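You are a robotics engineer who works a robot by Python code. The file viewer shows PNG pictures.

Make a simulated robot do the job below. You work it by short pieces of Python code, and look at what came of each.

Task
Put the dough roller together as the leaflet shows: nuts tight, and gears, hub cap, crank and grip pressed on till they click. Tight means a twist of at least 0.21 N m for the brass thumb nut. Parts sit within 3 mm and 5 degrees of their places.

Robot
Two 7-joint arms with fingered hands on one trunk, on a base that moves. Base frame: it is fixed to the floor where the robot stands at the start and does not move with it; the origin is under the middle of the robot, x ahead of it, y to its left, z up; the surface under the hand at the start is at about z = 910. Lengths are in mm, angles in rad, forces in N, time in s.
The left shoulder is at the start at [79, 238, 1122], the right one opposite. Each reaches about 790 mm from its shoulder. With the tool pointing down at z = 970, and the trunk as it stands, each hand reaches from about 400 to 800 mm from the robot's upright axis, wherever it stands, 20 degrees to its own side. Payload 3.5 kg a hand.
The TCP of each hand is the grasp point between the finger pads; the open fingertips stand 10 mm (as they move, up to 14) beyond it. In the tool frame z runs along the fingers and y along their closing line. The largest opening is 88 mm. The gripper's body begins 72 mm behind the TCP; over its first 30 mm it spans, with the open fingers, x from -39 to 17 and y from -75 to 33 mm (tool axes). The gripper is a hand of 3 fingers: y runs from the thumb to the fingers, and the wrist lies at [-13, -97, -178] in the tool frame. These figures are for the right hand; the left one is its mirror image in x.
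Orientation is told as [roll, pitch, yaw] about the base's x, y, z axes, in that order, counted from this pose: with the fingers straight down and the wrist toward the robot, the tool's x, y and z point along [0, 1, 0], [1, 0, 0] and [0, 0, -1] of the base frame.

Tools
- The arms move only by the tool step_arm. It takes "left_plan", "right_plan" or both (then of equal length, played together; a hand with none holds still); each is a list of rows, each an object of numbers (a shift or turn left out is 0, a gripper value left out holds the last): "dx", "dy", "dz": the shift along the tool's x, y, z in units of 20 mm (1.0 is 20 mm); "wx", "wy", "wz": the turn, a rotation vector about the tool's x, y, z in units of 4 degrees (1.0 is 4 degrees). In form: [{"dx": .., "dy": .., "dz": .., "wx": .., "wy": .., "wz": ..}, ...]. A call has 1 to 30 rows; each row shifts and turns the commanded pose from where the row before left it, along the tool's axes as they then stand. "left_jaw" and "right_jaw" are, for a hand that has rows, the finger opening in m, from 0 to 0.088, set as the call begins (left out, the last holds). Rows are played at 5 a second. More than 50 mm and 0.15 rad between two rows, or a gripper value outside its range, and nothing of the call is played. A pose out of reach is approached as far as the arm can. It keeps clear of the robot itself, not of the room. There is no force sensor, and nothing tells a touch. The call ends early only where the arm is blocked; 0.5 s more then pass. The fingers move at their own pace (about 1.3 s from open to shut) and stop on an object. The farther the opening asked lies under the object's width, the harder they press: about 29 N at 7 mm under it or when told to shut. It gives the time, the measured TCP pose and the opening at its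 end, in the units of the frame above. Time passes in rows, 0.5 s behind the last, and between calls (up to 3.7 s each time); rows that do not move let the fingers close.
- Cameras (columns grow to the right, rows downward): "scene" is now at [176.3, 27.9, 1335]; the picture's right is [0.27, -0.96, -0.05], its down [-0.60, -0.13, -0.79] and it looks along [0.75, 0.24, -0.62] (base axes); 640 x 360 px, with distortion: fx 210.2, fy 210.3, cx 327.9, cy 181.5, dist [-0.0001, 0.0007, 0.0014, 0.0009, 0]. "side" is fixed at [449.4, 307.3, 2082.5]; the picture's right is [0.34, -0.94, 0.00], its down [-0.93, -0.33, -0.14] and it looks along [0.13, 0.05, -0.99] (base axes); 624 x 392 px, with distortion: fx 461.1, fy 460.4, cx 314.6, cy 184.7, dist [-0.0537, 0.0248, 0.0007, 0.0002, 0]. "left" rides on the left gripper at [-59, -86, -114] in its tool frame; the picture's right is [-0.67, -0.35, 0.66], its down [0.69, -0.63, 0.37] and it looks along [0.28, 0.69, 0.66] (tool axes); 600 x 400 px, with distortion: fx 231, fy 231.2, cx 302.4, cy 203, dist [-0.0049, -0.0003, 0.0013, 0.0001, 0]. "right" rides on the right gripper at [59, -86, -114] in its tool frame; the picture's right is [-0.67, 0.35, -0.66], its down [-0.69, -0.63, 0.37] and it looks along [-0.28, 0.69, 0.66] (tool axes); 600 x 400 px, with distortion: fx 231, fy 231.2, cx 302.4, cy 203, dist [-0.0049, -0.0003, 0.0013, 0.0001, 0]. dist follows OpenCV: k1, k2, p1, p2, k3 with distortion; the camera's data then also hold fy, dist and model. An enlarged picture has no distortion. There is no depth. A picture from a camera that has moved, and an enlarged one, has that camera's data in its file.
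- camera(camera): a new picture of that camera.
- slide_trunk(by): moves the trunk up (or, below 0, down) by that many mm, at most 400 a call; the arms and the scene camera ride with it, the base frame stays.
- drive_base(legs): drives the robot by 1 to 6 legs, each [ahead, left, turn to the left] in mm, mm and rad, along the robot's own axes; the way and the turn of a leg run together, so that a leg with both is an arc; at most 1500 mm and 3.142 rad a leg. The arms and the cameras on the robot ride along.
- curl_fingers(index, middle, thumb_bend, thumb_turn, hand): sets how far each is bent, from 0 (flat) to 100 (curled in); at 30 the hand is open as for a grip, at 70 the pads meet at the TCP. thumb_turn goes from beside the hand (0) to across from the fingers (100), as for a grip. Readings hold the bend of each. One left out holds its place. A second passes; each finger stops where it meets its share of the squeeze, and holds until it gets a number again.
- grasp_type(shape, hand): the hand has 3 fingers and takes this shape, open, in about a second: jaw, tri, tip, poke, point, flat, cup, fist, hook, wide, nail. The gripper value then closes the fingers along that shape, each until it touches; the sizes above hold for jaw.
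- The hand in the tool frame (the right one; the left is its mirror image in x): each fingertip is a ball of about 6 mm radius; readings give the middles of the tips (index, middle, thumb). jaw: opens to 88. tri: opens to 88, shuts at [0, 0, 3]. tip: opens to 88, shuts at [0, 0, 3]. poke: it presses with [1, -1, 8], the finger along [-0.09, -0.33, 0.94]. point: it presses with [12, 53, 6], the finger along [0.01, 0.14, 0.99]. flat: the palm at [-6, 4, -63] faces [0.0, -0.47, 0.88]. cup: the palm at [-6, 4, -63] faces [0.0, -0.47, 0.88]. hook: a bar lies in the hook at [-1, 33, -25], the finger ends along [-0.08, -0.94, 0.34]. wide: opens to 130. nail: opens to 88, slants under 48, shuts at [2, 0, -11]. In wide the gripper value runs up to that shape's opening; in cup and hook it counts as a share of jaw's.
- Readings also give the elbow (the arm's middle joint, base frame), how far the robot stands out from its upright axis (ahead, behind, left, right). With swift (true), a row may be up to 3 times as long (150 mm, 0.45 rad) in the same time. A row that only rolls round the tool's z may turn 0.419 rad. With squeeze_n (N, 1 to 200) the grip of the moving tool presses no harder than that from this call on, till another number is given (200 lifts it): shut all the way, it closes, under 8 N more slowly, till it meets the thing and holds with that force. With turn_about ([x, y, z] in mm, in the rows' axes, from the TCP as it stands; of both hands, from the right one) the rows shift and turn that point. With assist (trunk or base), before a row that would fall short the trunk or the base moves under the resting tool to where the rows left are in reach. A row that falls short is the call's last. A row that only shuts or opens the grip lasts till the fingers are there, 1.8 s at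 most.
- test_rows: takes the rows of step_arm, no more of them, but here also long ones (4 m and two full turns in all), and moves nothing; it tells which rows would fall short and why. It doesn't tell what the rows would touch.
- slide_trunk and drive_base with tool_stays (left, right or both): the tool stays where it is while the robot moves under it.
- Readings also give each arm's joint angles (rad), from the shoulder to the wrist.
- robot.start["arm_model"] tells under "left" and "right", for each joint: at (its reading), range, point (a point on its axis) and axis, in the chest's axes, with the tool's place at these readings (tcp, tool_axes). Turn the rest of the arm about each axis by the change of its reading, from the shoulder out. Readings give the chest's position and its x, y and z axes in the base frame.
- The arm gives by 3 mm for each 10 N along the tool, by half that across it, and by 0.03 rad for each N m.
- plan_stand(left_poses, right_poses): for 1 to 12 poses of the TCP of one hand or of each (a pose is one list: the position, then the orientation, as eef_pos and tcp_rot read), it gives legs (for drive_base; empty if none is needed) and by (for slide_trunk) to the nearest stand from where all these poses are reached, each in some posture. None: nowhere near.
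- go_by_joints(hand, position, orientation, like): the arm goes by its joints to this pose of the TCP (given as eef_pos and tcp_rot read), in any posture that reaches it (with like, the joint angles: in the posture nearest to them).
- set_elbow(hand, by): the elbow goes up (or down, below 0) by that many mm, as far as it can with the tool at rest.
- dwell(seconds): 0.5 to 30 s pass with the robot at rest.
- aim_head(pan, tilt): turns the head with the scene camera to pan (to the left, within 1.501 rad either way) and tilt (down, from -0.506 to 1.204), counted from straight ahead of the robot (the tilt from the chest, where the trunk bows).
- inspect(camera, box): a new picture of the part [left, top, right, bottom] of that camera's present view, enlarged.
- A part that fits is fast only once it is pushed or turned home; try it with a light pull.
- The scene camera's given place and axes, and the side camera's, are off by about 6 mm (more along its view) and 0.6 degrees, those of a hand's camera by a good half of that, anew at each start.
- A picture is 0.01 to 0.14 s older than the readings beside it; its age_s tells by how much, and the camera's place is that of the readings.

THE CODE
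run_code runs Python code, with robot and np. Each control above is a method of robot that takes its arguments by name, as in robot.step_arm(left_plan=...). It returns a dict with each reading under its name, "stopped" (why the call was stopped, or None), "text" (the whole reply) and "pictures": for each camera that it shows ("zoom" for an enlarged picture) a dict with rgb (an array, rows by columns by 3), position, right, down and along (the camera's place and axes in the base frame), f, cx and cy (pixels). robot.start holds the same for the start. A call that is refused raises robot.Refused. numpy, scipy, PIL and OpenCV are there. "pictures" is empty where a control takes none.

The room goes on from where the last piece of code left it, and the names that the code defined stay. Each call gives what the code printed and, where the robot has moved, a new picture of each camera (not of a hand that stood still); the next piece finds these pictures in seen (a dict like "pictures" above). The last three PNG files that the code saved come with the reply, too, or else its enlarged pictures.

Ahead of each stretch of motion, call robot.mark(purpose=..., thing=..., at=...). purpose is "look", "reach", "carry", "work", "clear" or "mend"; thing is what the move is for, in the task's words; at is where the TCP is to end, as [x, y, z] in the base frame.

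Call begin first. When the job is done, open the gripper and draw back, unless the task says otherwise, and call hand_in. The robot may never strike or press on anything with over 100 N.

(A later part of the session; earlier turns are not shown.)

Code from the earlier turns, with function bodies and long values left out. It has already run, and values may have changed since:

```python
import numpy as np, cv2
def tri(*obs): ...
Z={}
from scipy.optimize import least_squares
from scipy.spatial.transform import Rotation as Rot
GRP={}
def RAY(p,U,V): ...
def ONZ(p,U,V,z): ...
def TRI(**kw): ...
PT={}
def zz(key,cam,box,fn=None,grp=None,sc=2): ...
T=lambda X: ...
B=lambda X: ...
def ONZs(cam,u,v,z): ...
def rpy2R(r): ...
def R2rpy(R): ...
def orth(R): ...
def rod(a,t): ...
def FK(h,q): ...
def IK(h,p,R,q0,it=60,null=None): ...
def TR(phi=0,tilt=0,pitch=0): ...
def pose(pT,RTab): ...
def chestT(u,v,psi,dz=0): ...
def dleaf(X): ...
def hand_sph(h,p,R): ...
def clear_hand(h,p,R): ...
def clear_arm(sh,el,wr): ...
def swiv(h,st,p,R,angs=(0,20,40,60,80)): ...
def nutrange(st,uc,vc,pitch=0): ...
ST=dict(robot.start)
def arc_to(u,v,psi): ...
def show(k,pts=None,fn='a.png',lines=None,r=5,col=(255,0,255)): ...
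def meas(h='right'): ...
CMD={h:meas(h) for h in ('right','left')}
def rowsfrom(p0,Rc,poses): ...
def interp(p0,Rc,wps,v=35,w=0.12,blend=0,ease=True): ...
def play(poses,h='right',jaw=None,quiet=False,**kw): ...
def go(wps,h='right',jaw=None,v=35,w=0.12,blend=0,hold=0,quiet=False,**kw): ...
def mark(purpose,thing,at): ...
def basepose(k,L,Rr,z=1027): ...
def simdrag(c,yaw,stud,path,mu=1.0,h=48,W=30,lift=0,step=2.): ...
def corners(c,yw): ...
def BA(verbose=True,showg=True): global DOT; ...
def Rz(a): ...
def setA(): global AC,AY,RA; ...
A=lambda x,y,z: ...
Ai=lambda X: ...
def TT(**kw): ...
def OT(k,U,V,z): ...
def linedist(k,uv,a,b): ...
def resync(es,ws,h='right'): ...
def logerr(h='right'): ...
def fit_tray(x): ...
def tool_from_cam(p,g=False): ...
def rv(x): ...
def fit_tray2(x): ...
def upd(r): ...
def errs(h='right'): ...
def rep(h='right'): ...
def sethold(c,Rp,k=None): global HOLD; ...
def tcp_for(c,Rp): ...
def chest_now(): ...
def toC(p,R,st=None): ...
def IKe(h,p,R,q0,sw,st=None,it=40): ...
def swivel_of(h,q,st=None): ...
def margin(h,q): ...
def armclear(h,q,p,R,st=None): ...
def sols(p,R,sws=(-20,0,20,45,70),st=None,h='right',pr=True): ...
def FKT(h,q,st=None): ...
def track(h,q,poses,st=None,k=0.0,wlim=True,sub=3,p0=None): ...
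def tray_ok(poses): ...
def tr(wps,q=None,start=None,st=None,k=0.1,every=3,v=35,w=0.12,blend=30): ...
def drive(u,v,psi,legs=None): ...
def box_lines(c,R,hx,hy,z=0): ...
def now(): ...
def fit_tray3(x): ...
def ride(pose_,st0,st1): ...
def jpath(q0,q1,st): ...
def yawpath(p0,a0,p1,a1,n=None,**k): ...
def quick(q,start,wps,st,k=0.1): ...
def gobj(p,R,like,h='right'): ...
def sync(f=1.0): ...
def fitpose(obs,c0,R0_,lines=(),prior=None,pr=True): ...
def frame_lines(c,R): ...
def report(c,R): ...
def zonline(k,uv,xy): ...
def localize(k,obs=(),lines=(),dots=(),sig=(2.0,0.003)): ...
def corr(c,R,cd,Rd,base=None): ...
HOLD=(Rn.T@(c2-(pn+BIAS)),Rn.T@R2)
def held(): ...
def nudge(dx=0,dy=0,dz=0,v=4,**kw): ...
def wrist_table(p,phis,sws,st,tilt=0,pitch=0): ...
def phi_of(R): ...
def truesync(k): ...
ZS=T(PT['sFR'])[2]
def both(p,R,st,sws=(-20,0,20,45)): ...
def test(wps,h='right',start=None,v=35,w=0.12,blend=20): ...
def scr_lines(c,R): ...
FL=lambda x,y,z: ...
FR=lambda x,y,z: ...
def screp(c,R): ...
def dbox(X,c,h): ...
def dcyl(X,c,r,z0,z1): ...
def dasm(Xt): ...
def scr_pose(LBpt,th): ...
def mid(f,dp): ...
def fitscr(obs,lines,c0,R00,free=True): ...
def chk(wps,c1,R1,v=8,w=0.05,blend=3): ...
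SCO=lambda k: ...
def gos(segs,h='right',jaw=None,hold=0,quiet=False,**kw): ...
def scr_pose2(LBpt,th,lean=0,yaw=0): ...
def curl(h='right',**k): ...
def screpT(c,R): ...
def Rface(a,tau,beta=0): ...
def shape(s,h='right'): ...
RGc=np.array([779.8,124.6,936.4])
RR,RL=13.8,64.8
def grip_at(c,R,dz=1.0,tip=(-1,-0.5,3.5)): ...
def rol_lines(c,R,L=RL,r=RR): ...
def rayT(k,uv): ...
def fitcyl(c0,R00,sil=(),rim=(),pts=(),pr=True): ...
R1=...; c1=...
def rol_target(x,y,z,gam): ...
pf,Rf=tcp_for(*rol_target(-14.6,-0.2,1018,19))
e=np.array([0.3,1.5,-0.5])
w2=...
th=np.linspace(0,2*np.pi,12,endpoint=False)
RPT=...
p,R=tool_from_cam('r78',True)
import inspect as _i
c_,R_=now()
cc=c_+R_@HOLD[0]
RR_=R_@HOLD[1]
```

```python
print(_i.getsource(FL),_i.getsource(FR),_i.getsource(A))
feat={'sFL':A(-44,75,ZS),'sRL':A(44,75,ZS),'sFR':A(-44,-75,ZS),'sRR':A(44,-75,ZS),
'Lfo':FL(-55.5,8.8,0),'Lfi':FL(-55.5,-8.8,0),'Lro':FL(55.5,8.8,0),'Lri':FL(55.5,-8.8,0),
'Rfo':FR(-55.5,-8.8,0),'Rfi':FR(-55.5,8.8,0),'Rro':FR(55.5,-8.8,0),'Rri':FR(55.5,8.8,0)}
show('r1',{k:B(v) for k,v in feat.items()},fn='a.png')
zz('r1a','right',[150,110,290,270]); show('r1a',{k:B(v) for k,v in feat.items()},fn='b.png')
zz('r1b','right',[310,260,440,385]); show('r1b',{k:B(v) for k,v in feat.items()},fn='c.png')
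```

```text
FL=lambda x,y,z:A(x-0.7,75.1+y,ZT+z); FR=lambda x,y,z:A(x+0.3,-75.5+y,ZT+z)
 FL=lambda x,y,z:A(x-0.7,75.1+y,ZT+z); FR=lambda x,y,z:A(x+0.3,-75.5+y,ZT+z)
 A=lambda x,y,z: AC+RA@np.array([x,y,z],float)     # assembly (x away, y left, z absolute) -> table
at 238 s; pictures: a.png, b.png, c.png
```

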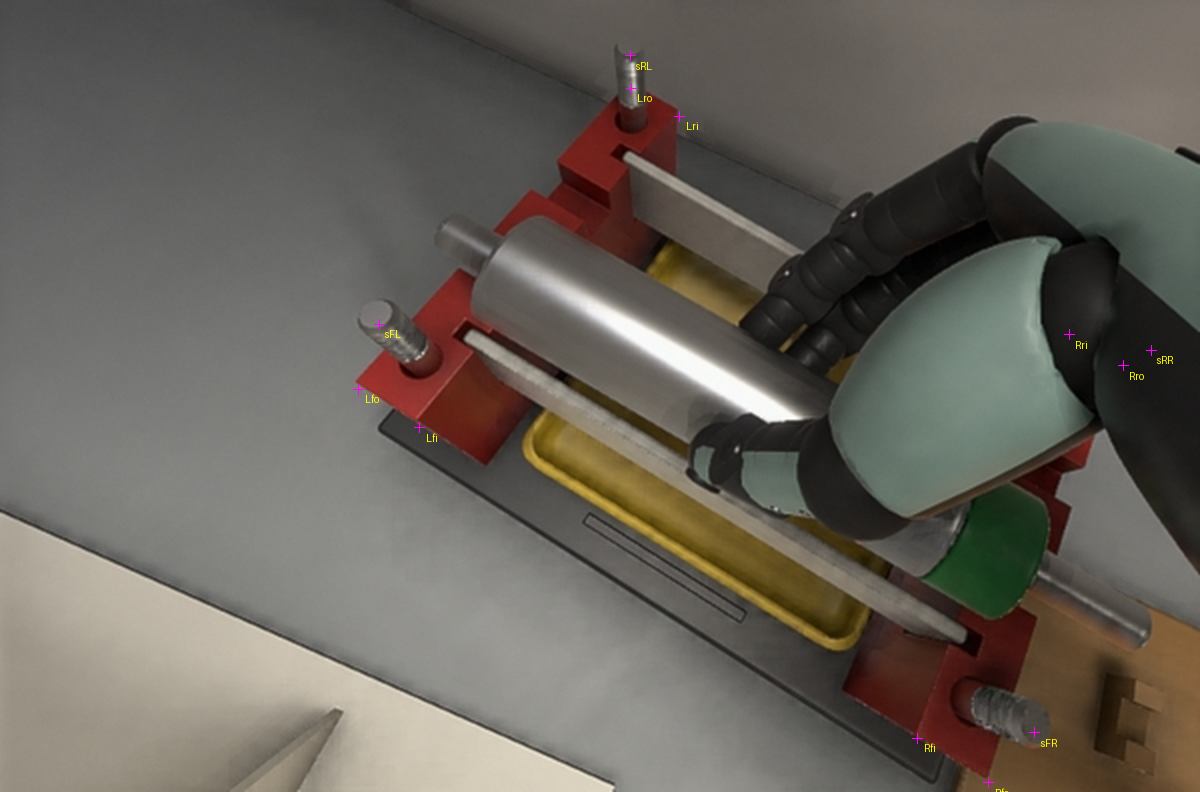

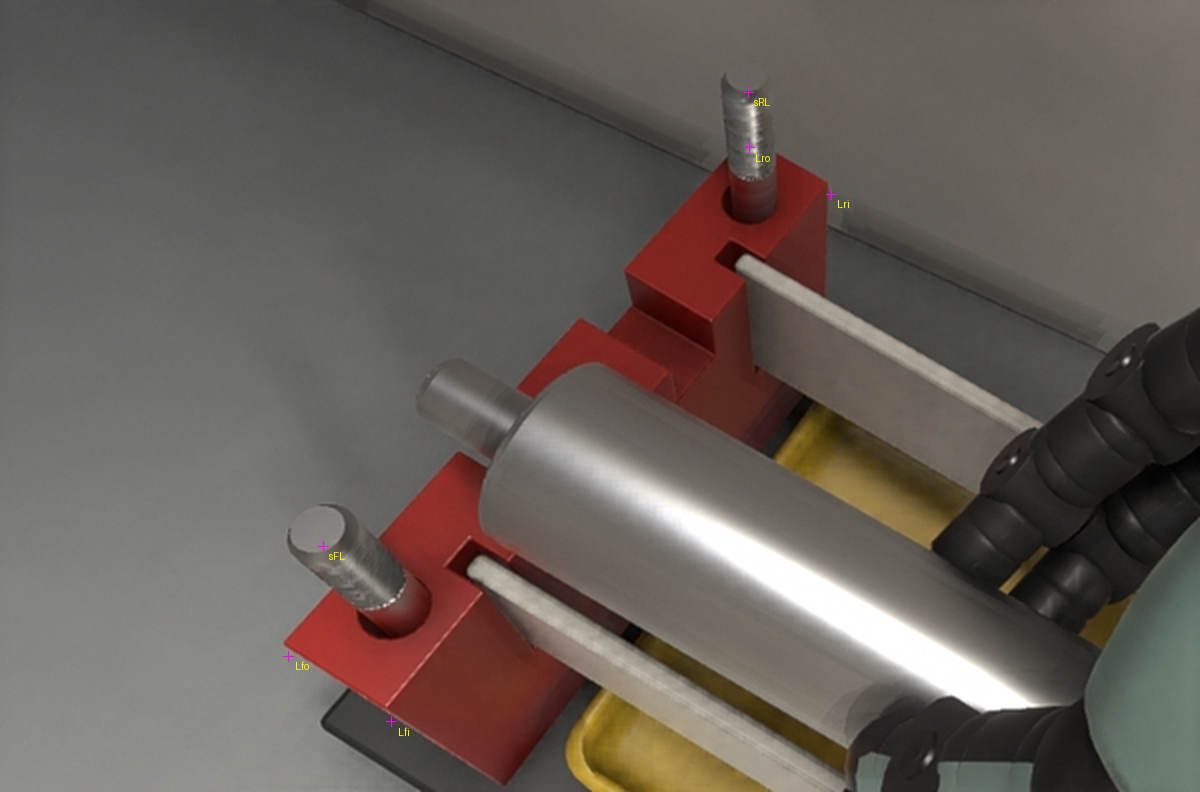

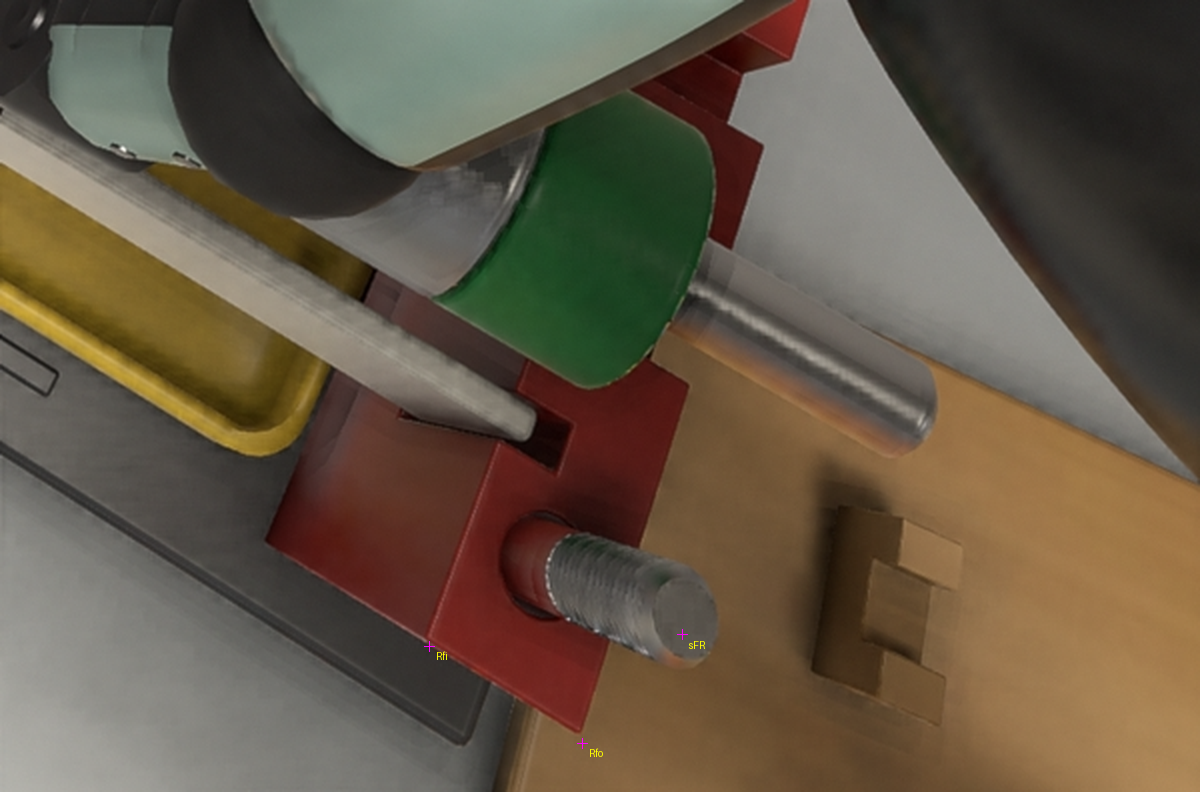

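```python
obs=[('r1a',(318,528),feat['sFL']),('r1a',(746,78),feat['sRL']),('r1a',(284,643),feat['Lfo']),('r1a',(386,707),feat['Lfi']),('r1a',(828,183),feat['Lri']),
('r1b',(685,616),feat['sFR']),('r1b',(428,638),feat['Rfi']),('r1b',(581,733),feat['Rfo']),
('r1a',(625,271),FL(20.05,8.8,0)),('r1a',(711,320),FL(20.05,-8.8,0)),('r1a',(581,319),FL(8.75,8.8,0)),('r1a',(458,452),FL(-20.05,8.8,0)),
('r1b',(689,385),FR(-20.05,-8.8,0)),('r1b',(763,145),FR(8.75,-8.8,0))]
obs=[(k,np.array(uv,float),X) for k,uv,X in obs]
localize('r1a',obs=obs)
sil=[('r1a',(650,391),RR),('r1a',(900,526),RR),('r1a',(560,577),RR),('r1a',(800,716),RR),('r1b',(500,339),RR),('r1b',(670,111),RR),
 ('r1a',(495,378),4.85),('r1a',(455,440),4.85),('r1b',(820,296),4.85),('r1b',(780,394),4.85)]
rim=[('r1a',(482,495),RL,RR),('r1a',(545,390),RL,RR),('r1b',(715,190),-RL,RR),('r1b',(655,345),-RL,RR)]
c1,R1=fitcyl(cc,RR_,sil=sil,rim=rim)
print(Ai(c1),Ai(c1+R1[:,1]*RL),Ai(c1-R1[:,1]*RL))
show('r1a',lines=rol_lines(c1,R1),fn='a.png');show('r1b',lines=rol_lines(c1,R1),fn='b.png');show('d1',lines=rol_lines(c1,R1),fn='c.png')
```

```text
loc [-2.1 -0.3 -1.6] [-0.26, -0.36, 0.05] res [-0.  1.  1.  1. -3. -0. -1.  2.  1.  1. -3.  2. -1. -4. -1. -2. -1. -0.  1.  3. -1. -1.  0. -1.  3. -1.  5.  2.]
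cyl [798.43, 354.51, 1017.06, -1.13, 0.53] res [ 0.   0.8  0.1 -0.1  0.2 -0.1 -0.   0.4  0.2  0.3 -0.  -0.1 -0.2  0. ]
[ -17.    -0.3 1017.1] [ -18.1   64.5 1015.8] [ -15.9  -65.1 1018.4]
at 238 s; pictures: a.png, b.png, c.png
```

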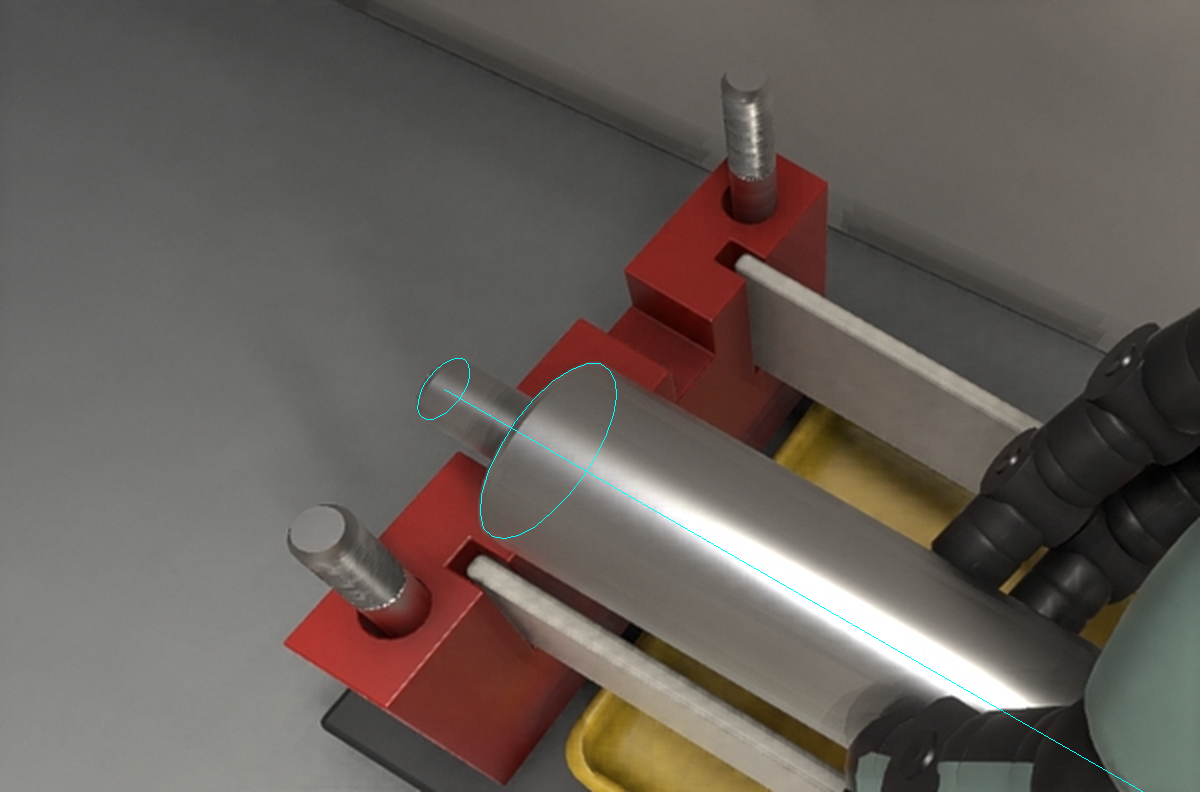

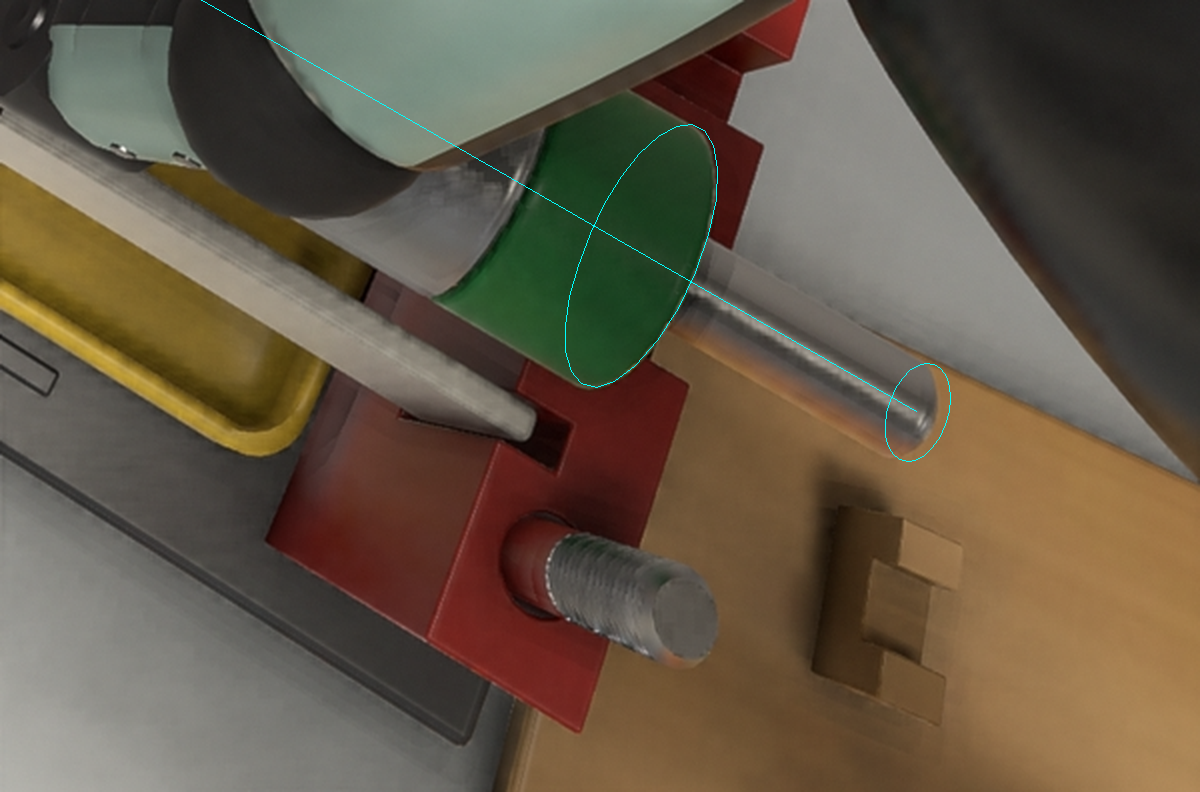

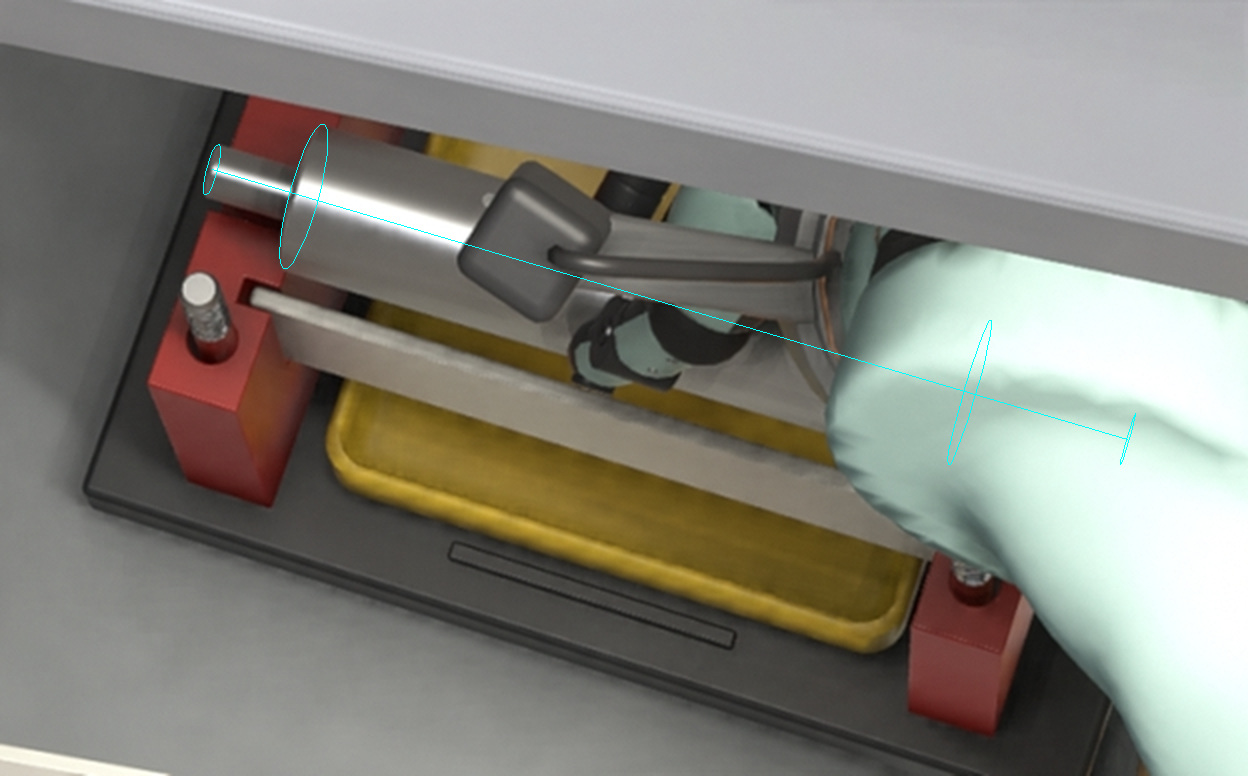

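```python
def rol_corr(c,R,cd,ad):
    a=R[:,1]; ax=np.cross(a,ad); D=rv(np.degrees(ax)); return corr(c,R,cd,D@R)
ad=A(-15.1,66,0)-A(-14.1,-66,0); ad/=np.linalg.norm(ad)
wa=rol_corr(c1,R1,A(-14.6,-0.25,1014),ad); wb=rol_corr(c1,R1,A(-14.6,-0.25,1003),ad)
sethold(c1,R1,'r1a') if False else None
go([wa,wb],v=4,hold=1)
zz('r2a','right',[150,110,290,270]); zz('r2b','right',[310,260,440,385]); zz('d2','side',[255,85,345,145]);zz('s2','scene',[60,150,165,230])
show('r2a',fn='a.png');show('r2b',fn='b.png');show('s2',fn='c.png')
```

```text
t=239.6 right cmd [ 805.6  353.1 1008.4] err [0.1 1.9 1.4] [-0.11, -0.35, 0.1] eeferr [-2.1  1.5  0.5] w 17.2 elb [ 554.   63. 1112.] q [1.59, 0.47, -0.8, 0.93, 1.62, -1.57, 1.6]
at 240 s; pictures: scene, right, side, a.png, b.png, c.png
```

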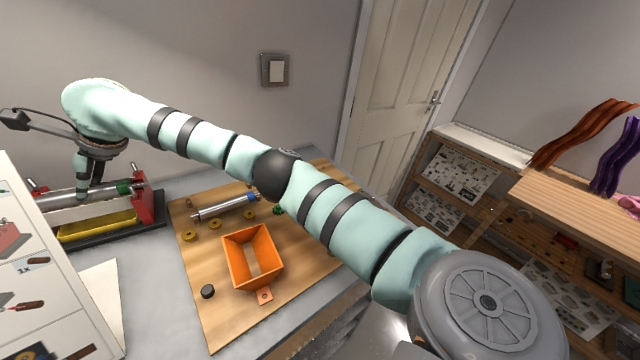

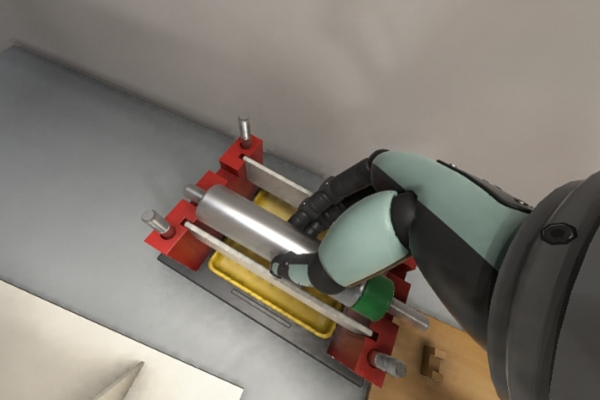

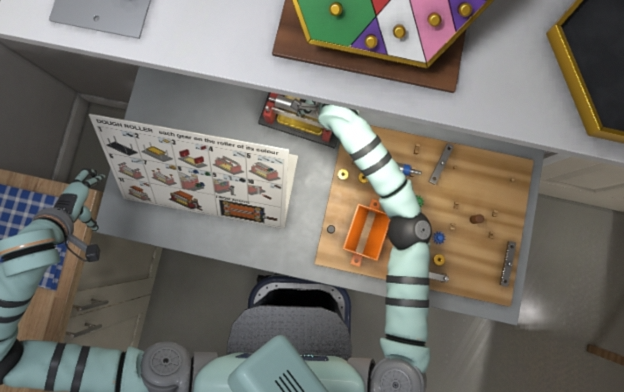

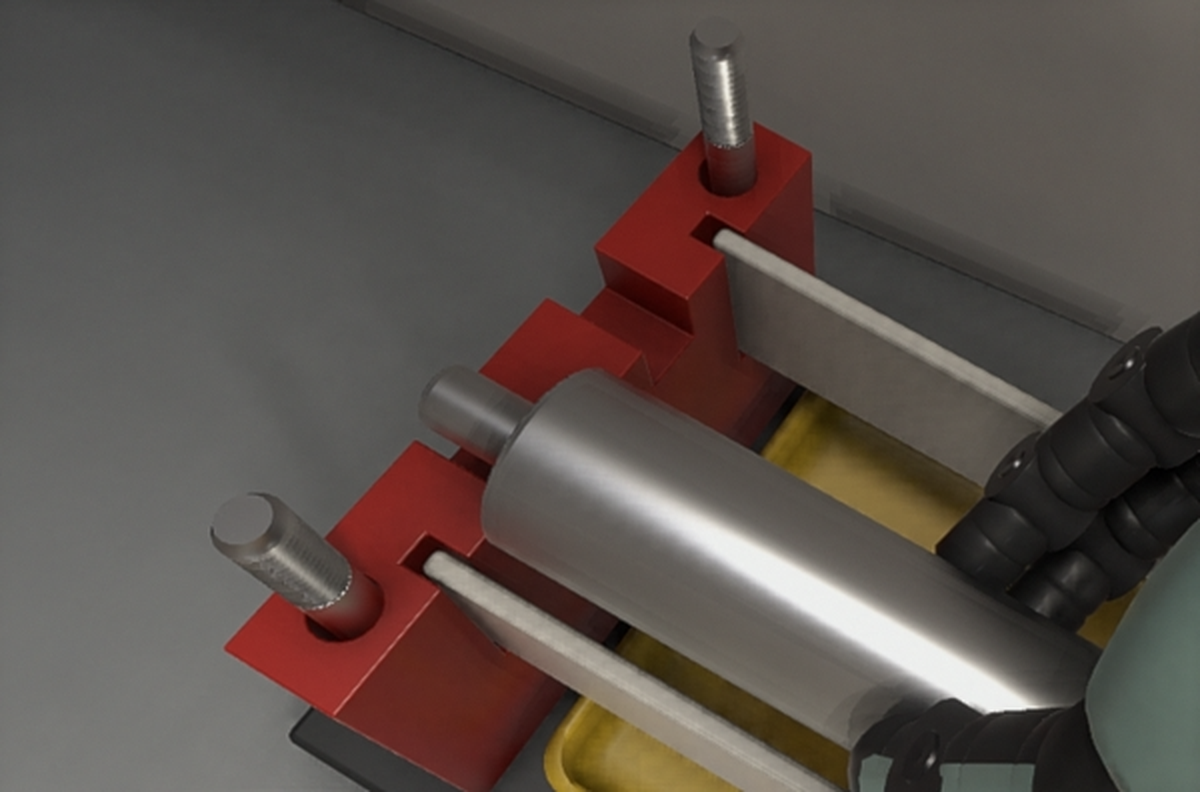

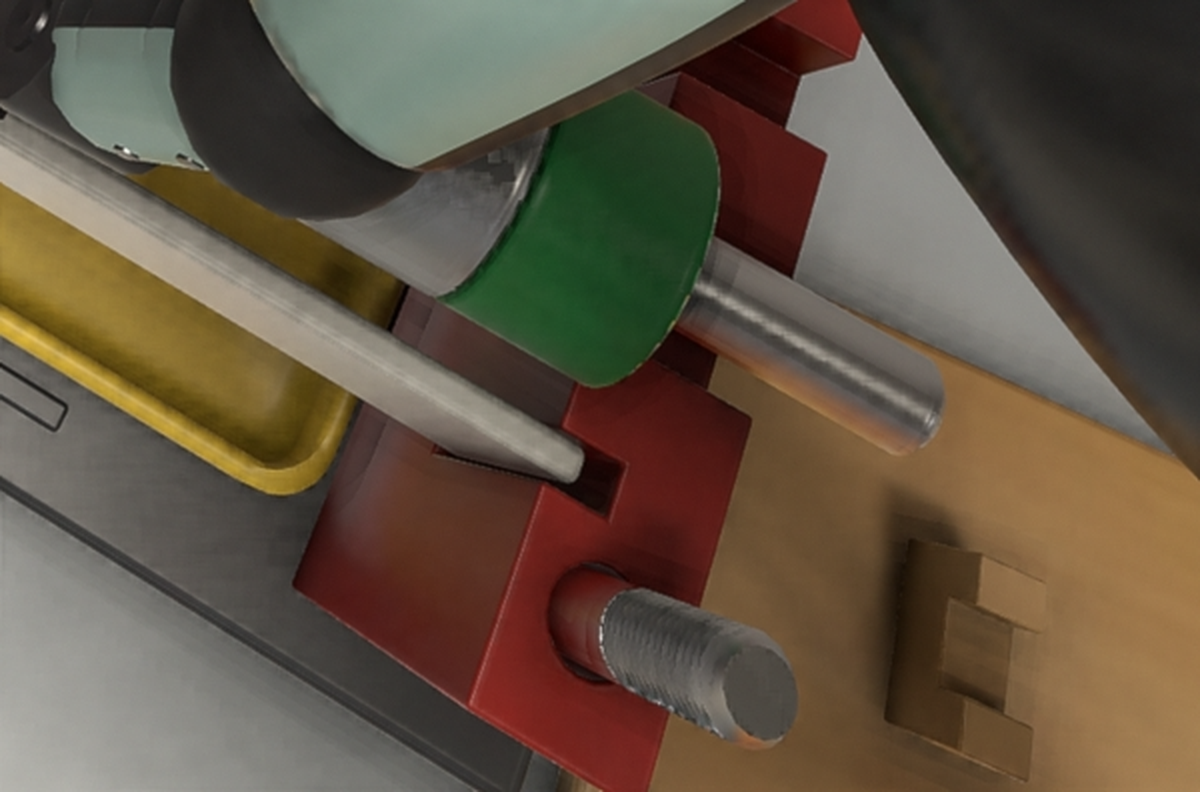

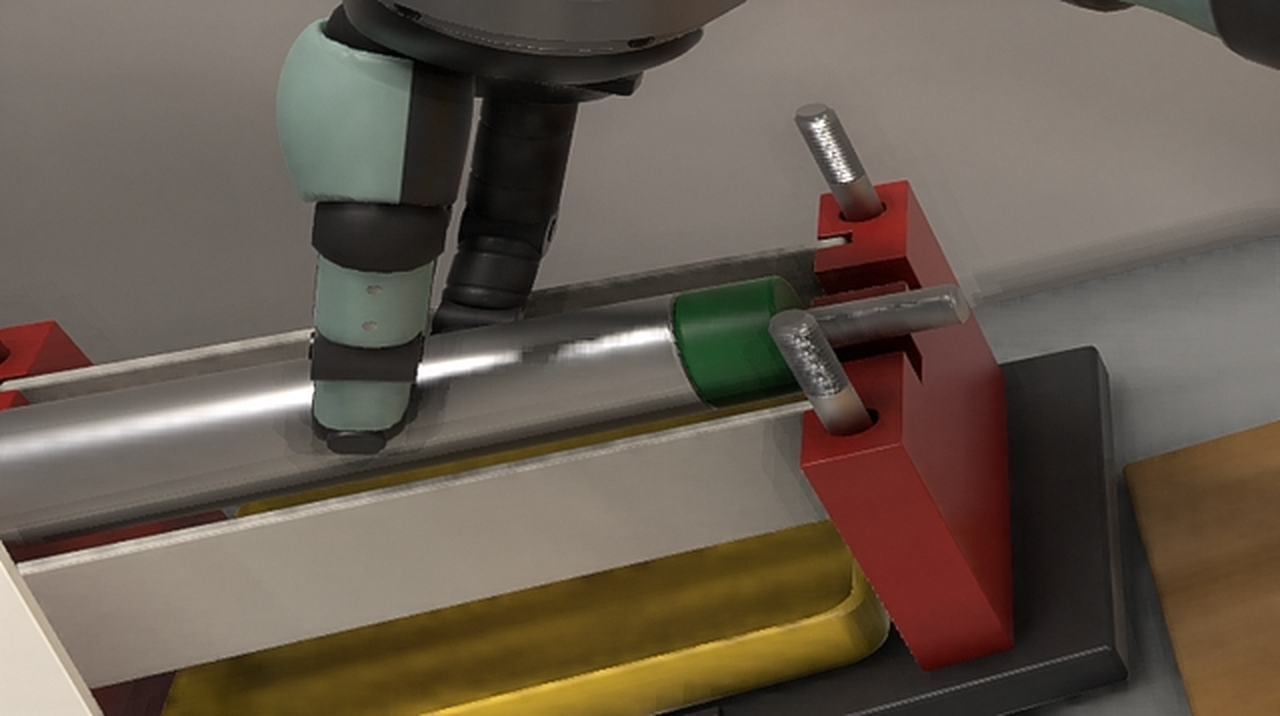

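```python
def OB(L): return [(k,np.array(uv,float),X) for k,uv,X in L]
obs=OB([('r2a',(243,520),feat['sFL']),('r2a',(716,35),feat['sRL']),('r2a',(224,648),feat['Lfo']),('r2a',(333,715),feat['Lfi']),('r2a',(811,153),feat['Lri']),
('r2b',(758,692),feat['sFR']),('r2b',(469,706),feat['Rfi']),
('r2a',(595,247),FL(20.05,8.8,0)),('r2a',(688,299),FL(20.05,-8.8,0)),('r2a',(547,298),FL(8.75,8.8,0)),('r2a',(414,441),FL(-20.05,8.8,0)),
('r2b',(752,419),FR(-20.05,-8.8,0)),('r2b',(827,154),FR(8.75,-8.8,0)),('r2b',(680,73),FR(8.75,8.8,0))])
localize('r2a',obs=obs)
sil=[('r2a',(650,394),RR),('r2a',(900,531),RR),('r2a',(560,581),RR),('r2a',(800,721),RR),('r2b',(500,335),RR),('r2b',(670,106),RR),
 ('r2a',(495,382),4.85),('r2a',(455,444),4.85),('r2b',(820,291),4.85),('r2b',(780,388),4.85)]
rim=[('r2a',(483,500),RL,RR),('r2a',(545,395),RL,RR),('r2b',(719,190),-RL,RR),('r2b',(659,345),-RL,RR)]
c2,R2=fitcyl(c1-[0,0,13],R1,sil=sil,rim=rim)
print(Ai(c2),Ai(c2+R2[:,1]*RL),Ai(c2-R2[:,1]*RL))
p,R=tool_from_cam('r2a',True); print(Ai(p)); print({k:v for k,v in ST.items() if 'tip' in k and 'right' in k})
```

```text
loc [-1.6 -0.  -1.8] [-0.36, -0.25, 0.09] res [-0. -0.  1.  1. -3. -0. -1.  3.  2.  1. -3.  0. -3. -5. -2.  1. -0.  2. -0.  0.  1. -1.  2. -1.  4.  2.  6.  0.]
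cyl [801.97, 353.25, 1003.94, 1.2, 0.33] res [ 0.2  0.4  0.1  0.2  0.2  0.1  0.1  0.3  0.2  0.2 -0.1 -0.1 -0.2  0. ]
[ -13.3   -1.2 1003.9] [ -14.4   63.6 1004. ] [ -12.3  -66.  1003.8]
[ -10.8   -0.  1008.2]
{'right_fingertips': [[5.2, 15.6, 2.4], [-8.6, 16.3, 4.0], [-0.4, -17.3, 2.1]]}
at 240 s; pictures: none, as the robot has not moved
```

```python
wa=rol_corr(c2,R2,A(-14.4,-0.4,1002),ad); wb=rol_corr(c2,R2,A(-14.4,-0.4,996),ad)
for t in ST['right_fingertips']: print(Ai(p+R@np.array(t))+ (Ai(wb[0])-Ai(CMD['right'][0])))
go([wa,wb],v=3,hold=1)
zz('r2a','right',[150,110,290,270]); zz('r2b','right',[310,260,440,385]); zz('s2','scene',[60,150,165,230])
show('r2a',fn='a.png');show('r2b',fn='b.png');show('s2',fn='c.png')
```

```text
[  2.6   7.5 995.8]
[  1.7  -4.  988.1]
[ -28.9    0.1 1003.6]
t=240.7 right cmd [ 804.6  354.  1000.5] err [0.4 2.9 0.9] [-0.04, -0.21, 0.02] eeferr [-1.2  1.4 -0.2] w 17.2 elb [ 553.   64. 1110.] q [1.57, 0.47, -0.8, 0.94, 1.61, -1.56, 1.62]
at 241 s; pictures: scene, right, side, a.png, b.png, c.png
```

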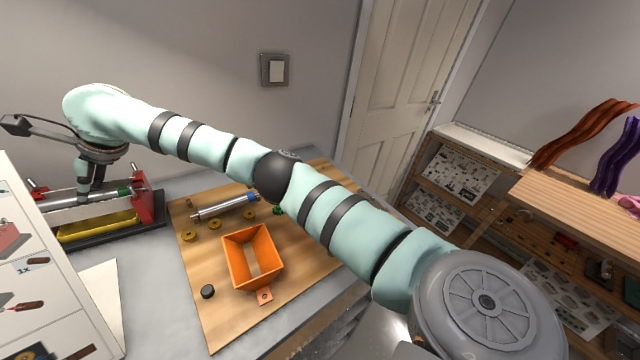

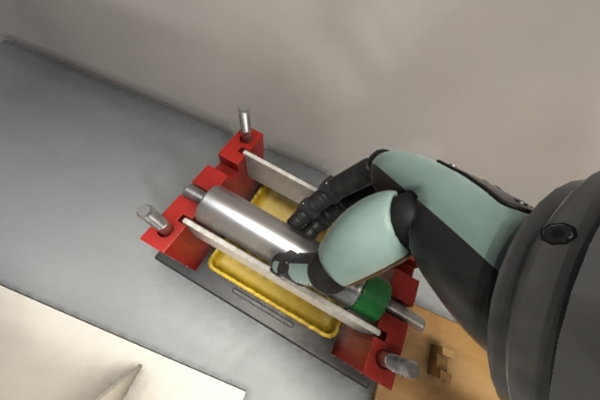

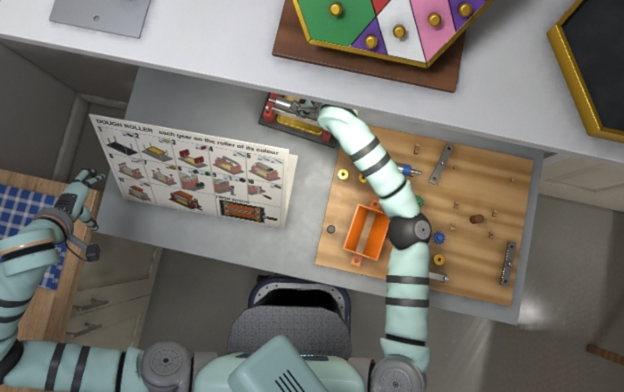

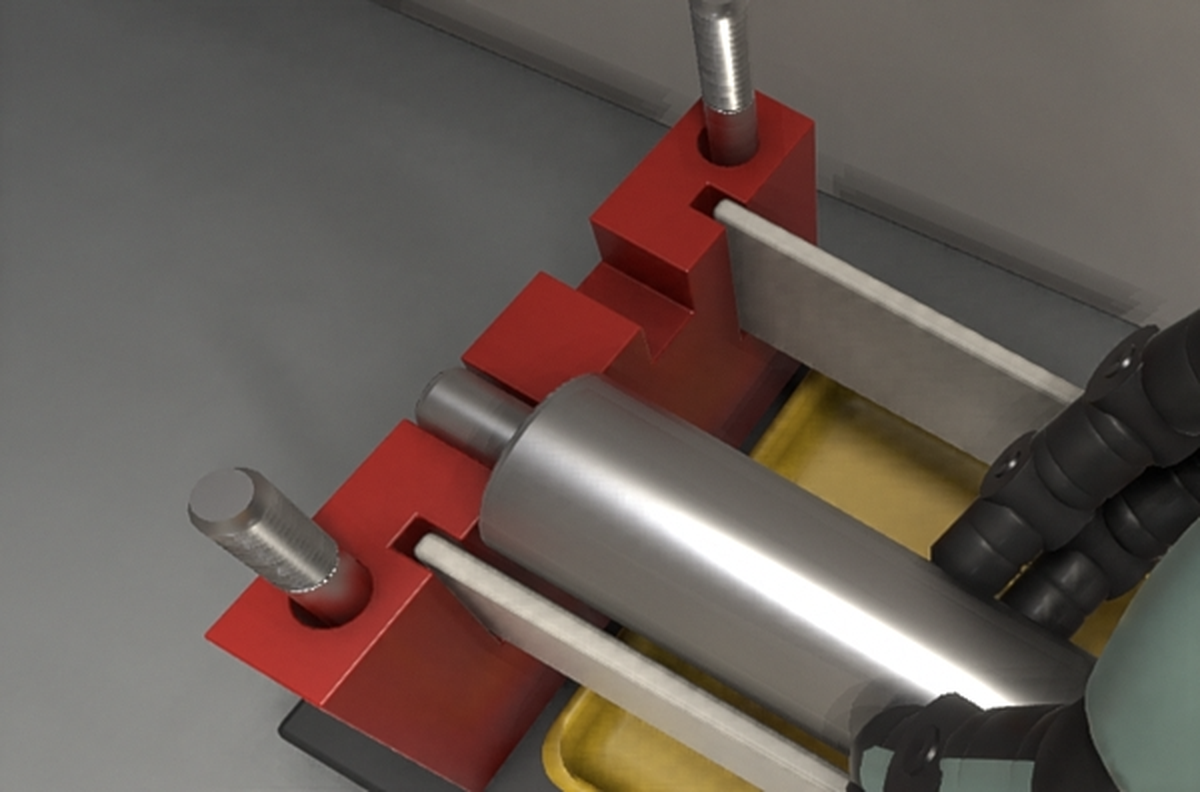

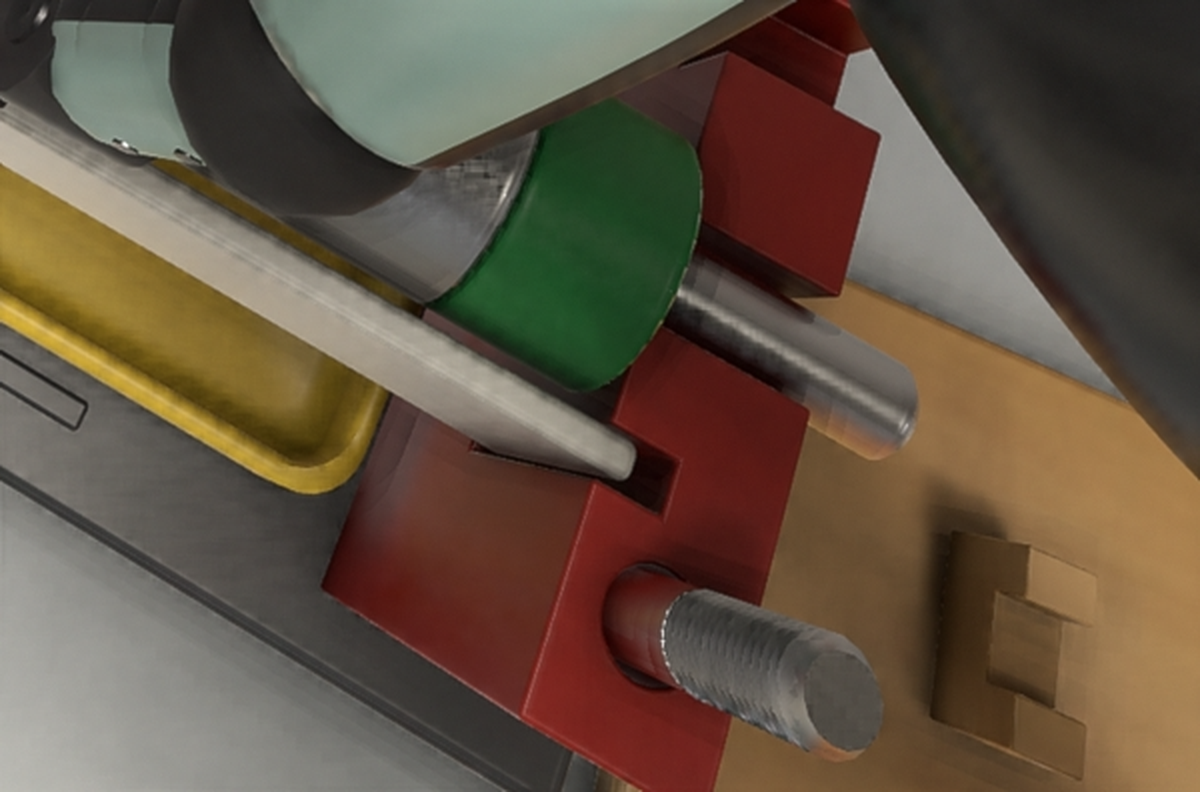

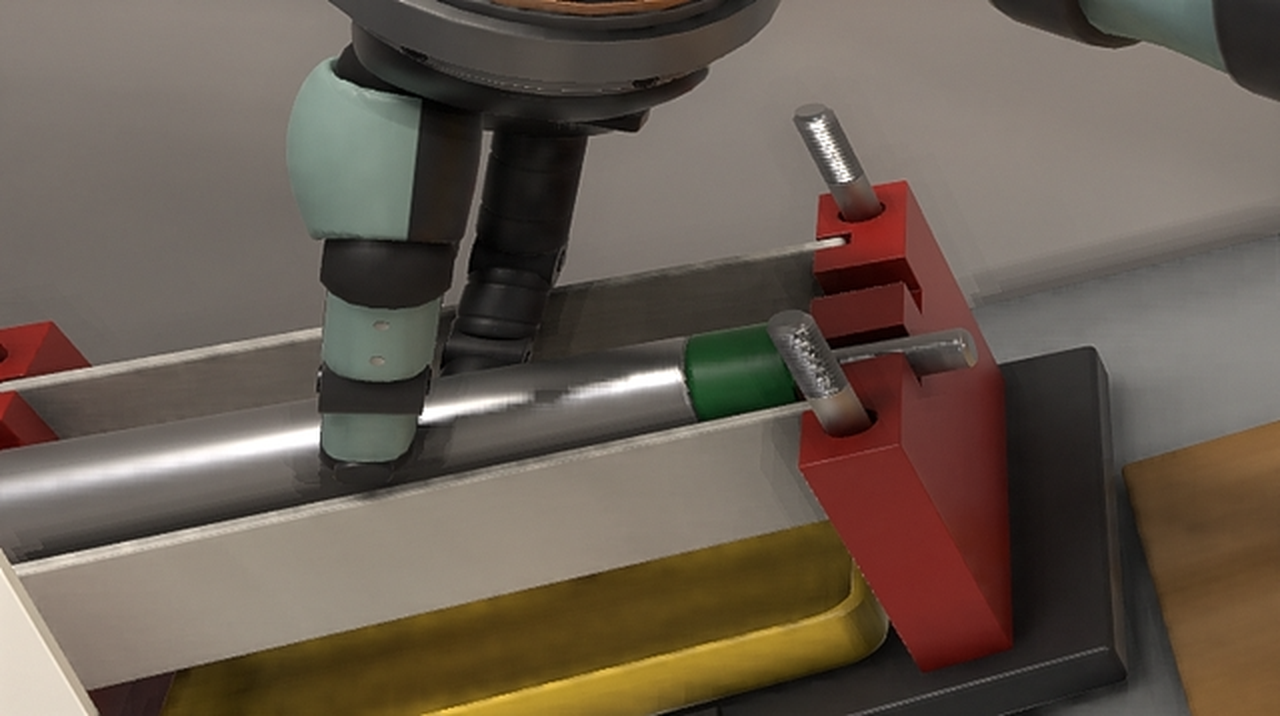

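```python
mark('clear','green roller',CMD['right'][0]+[0,0,45])
go([CMD['right']],jaw=36,hold=1)
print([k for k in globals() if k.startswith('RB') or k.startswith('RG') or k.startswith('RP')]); print(RPT)
zz('r2a','right',[150,110,290,270]); zz('r2b','right',[310,260,440,385]); zz('s2','scene',[60,150,165,230])
show('r2a',fn='a.png');show('r2b',fn='b.png');show('s2',fn='c.png')
```

```text
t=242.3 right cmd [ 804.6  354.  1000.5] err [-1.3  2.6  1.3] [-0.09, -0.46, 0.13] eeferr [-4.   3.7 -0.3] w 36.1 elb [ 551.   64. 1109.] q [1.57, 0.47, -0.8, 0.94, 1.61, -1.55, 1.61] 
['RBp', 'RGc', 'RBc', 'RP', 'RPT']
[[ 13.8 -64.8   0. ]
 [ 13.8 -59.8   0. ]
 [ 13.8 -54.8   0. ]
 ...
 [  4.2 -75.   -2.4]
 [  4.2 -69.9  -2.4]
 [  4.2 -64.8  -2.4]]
at 242 s; pictures: scene, right, side, a.png, b.png, c.png
```

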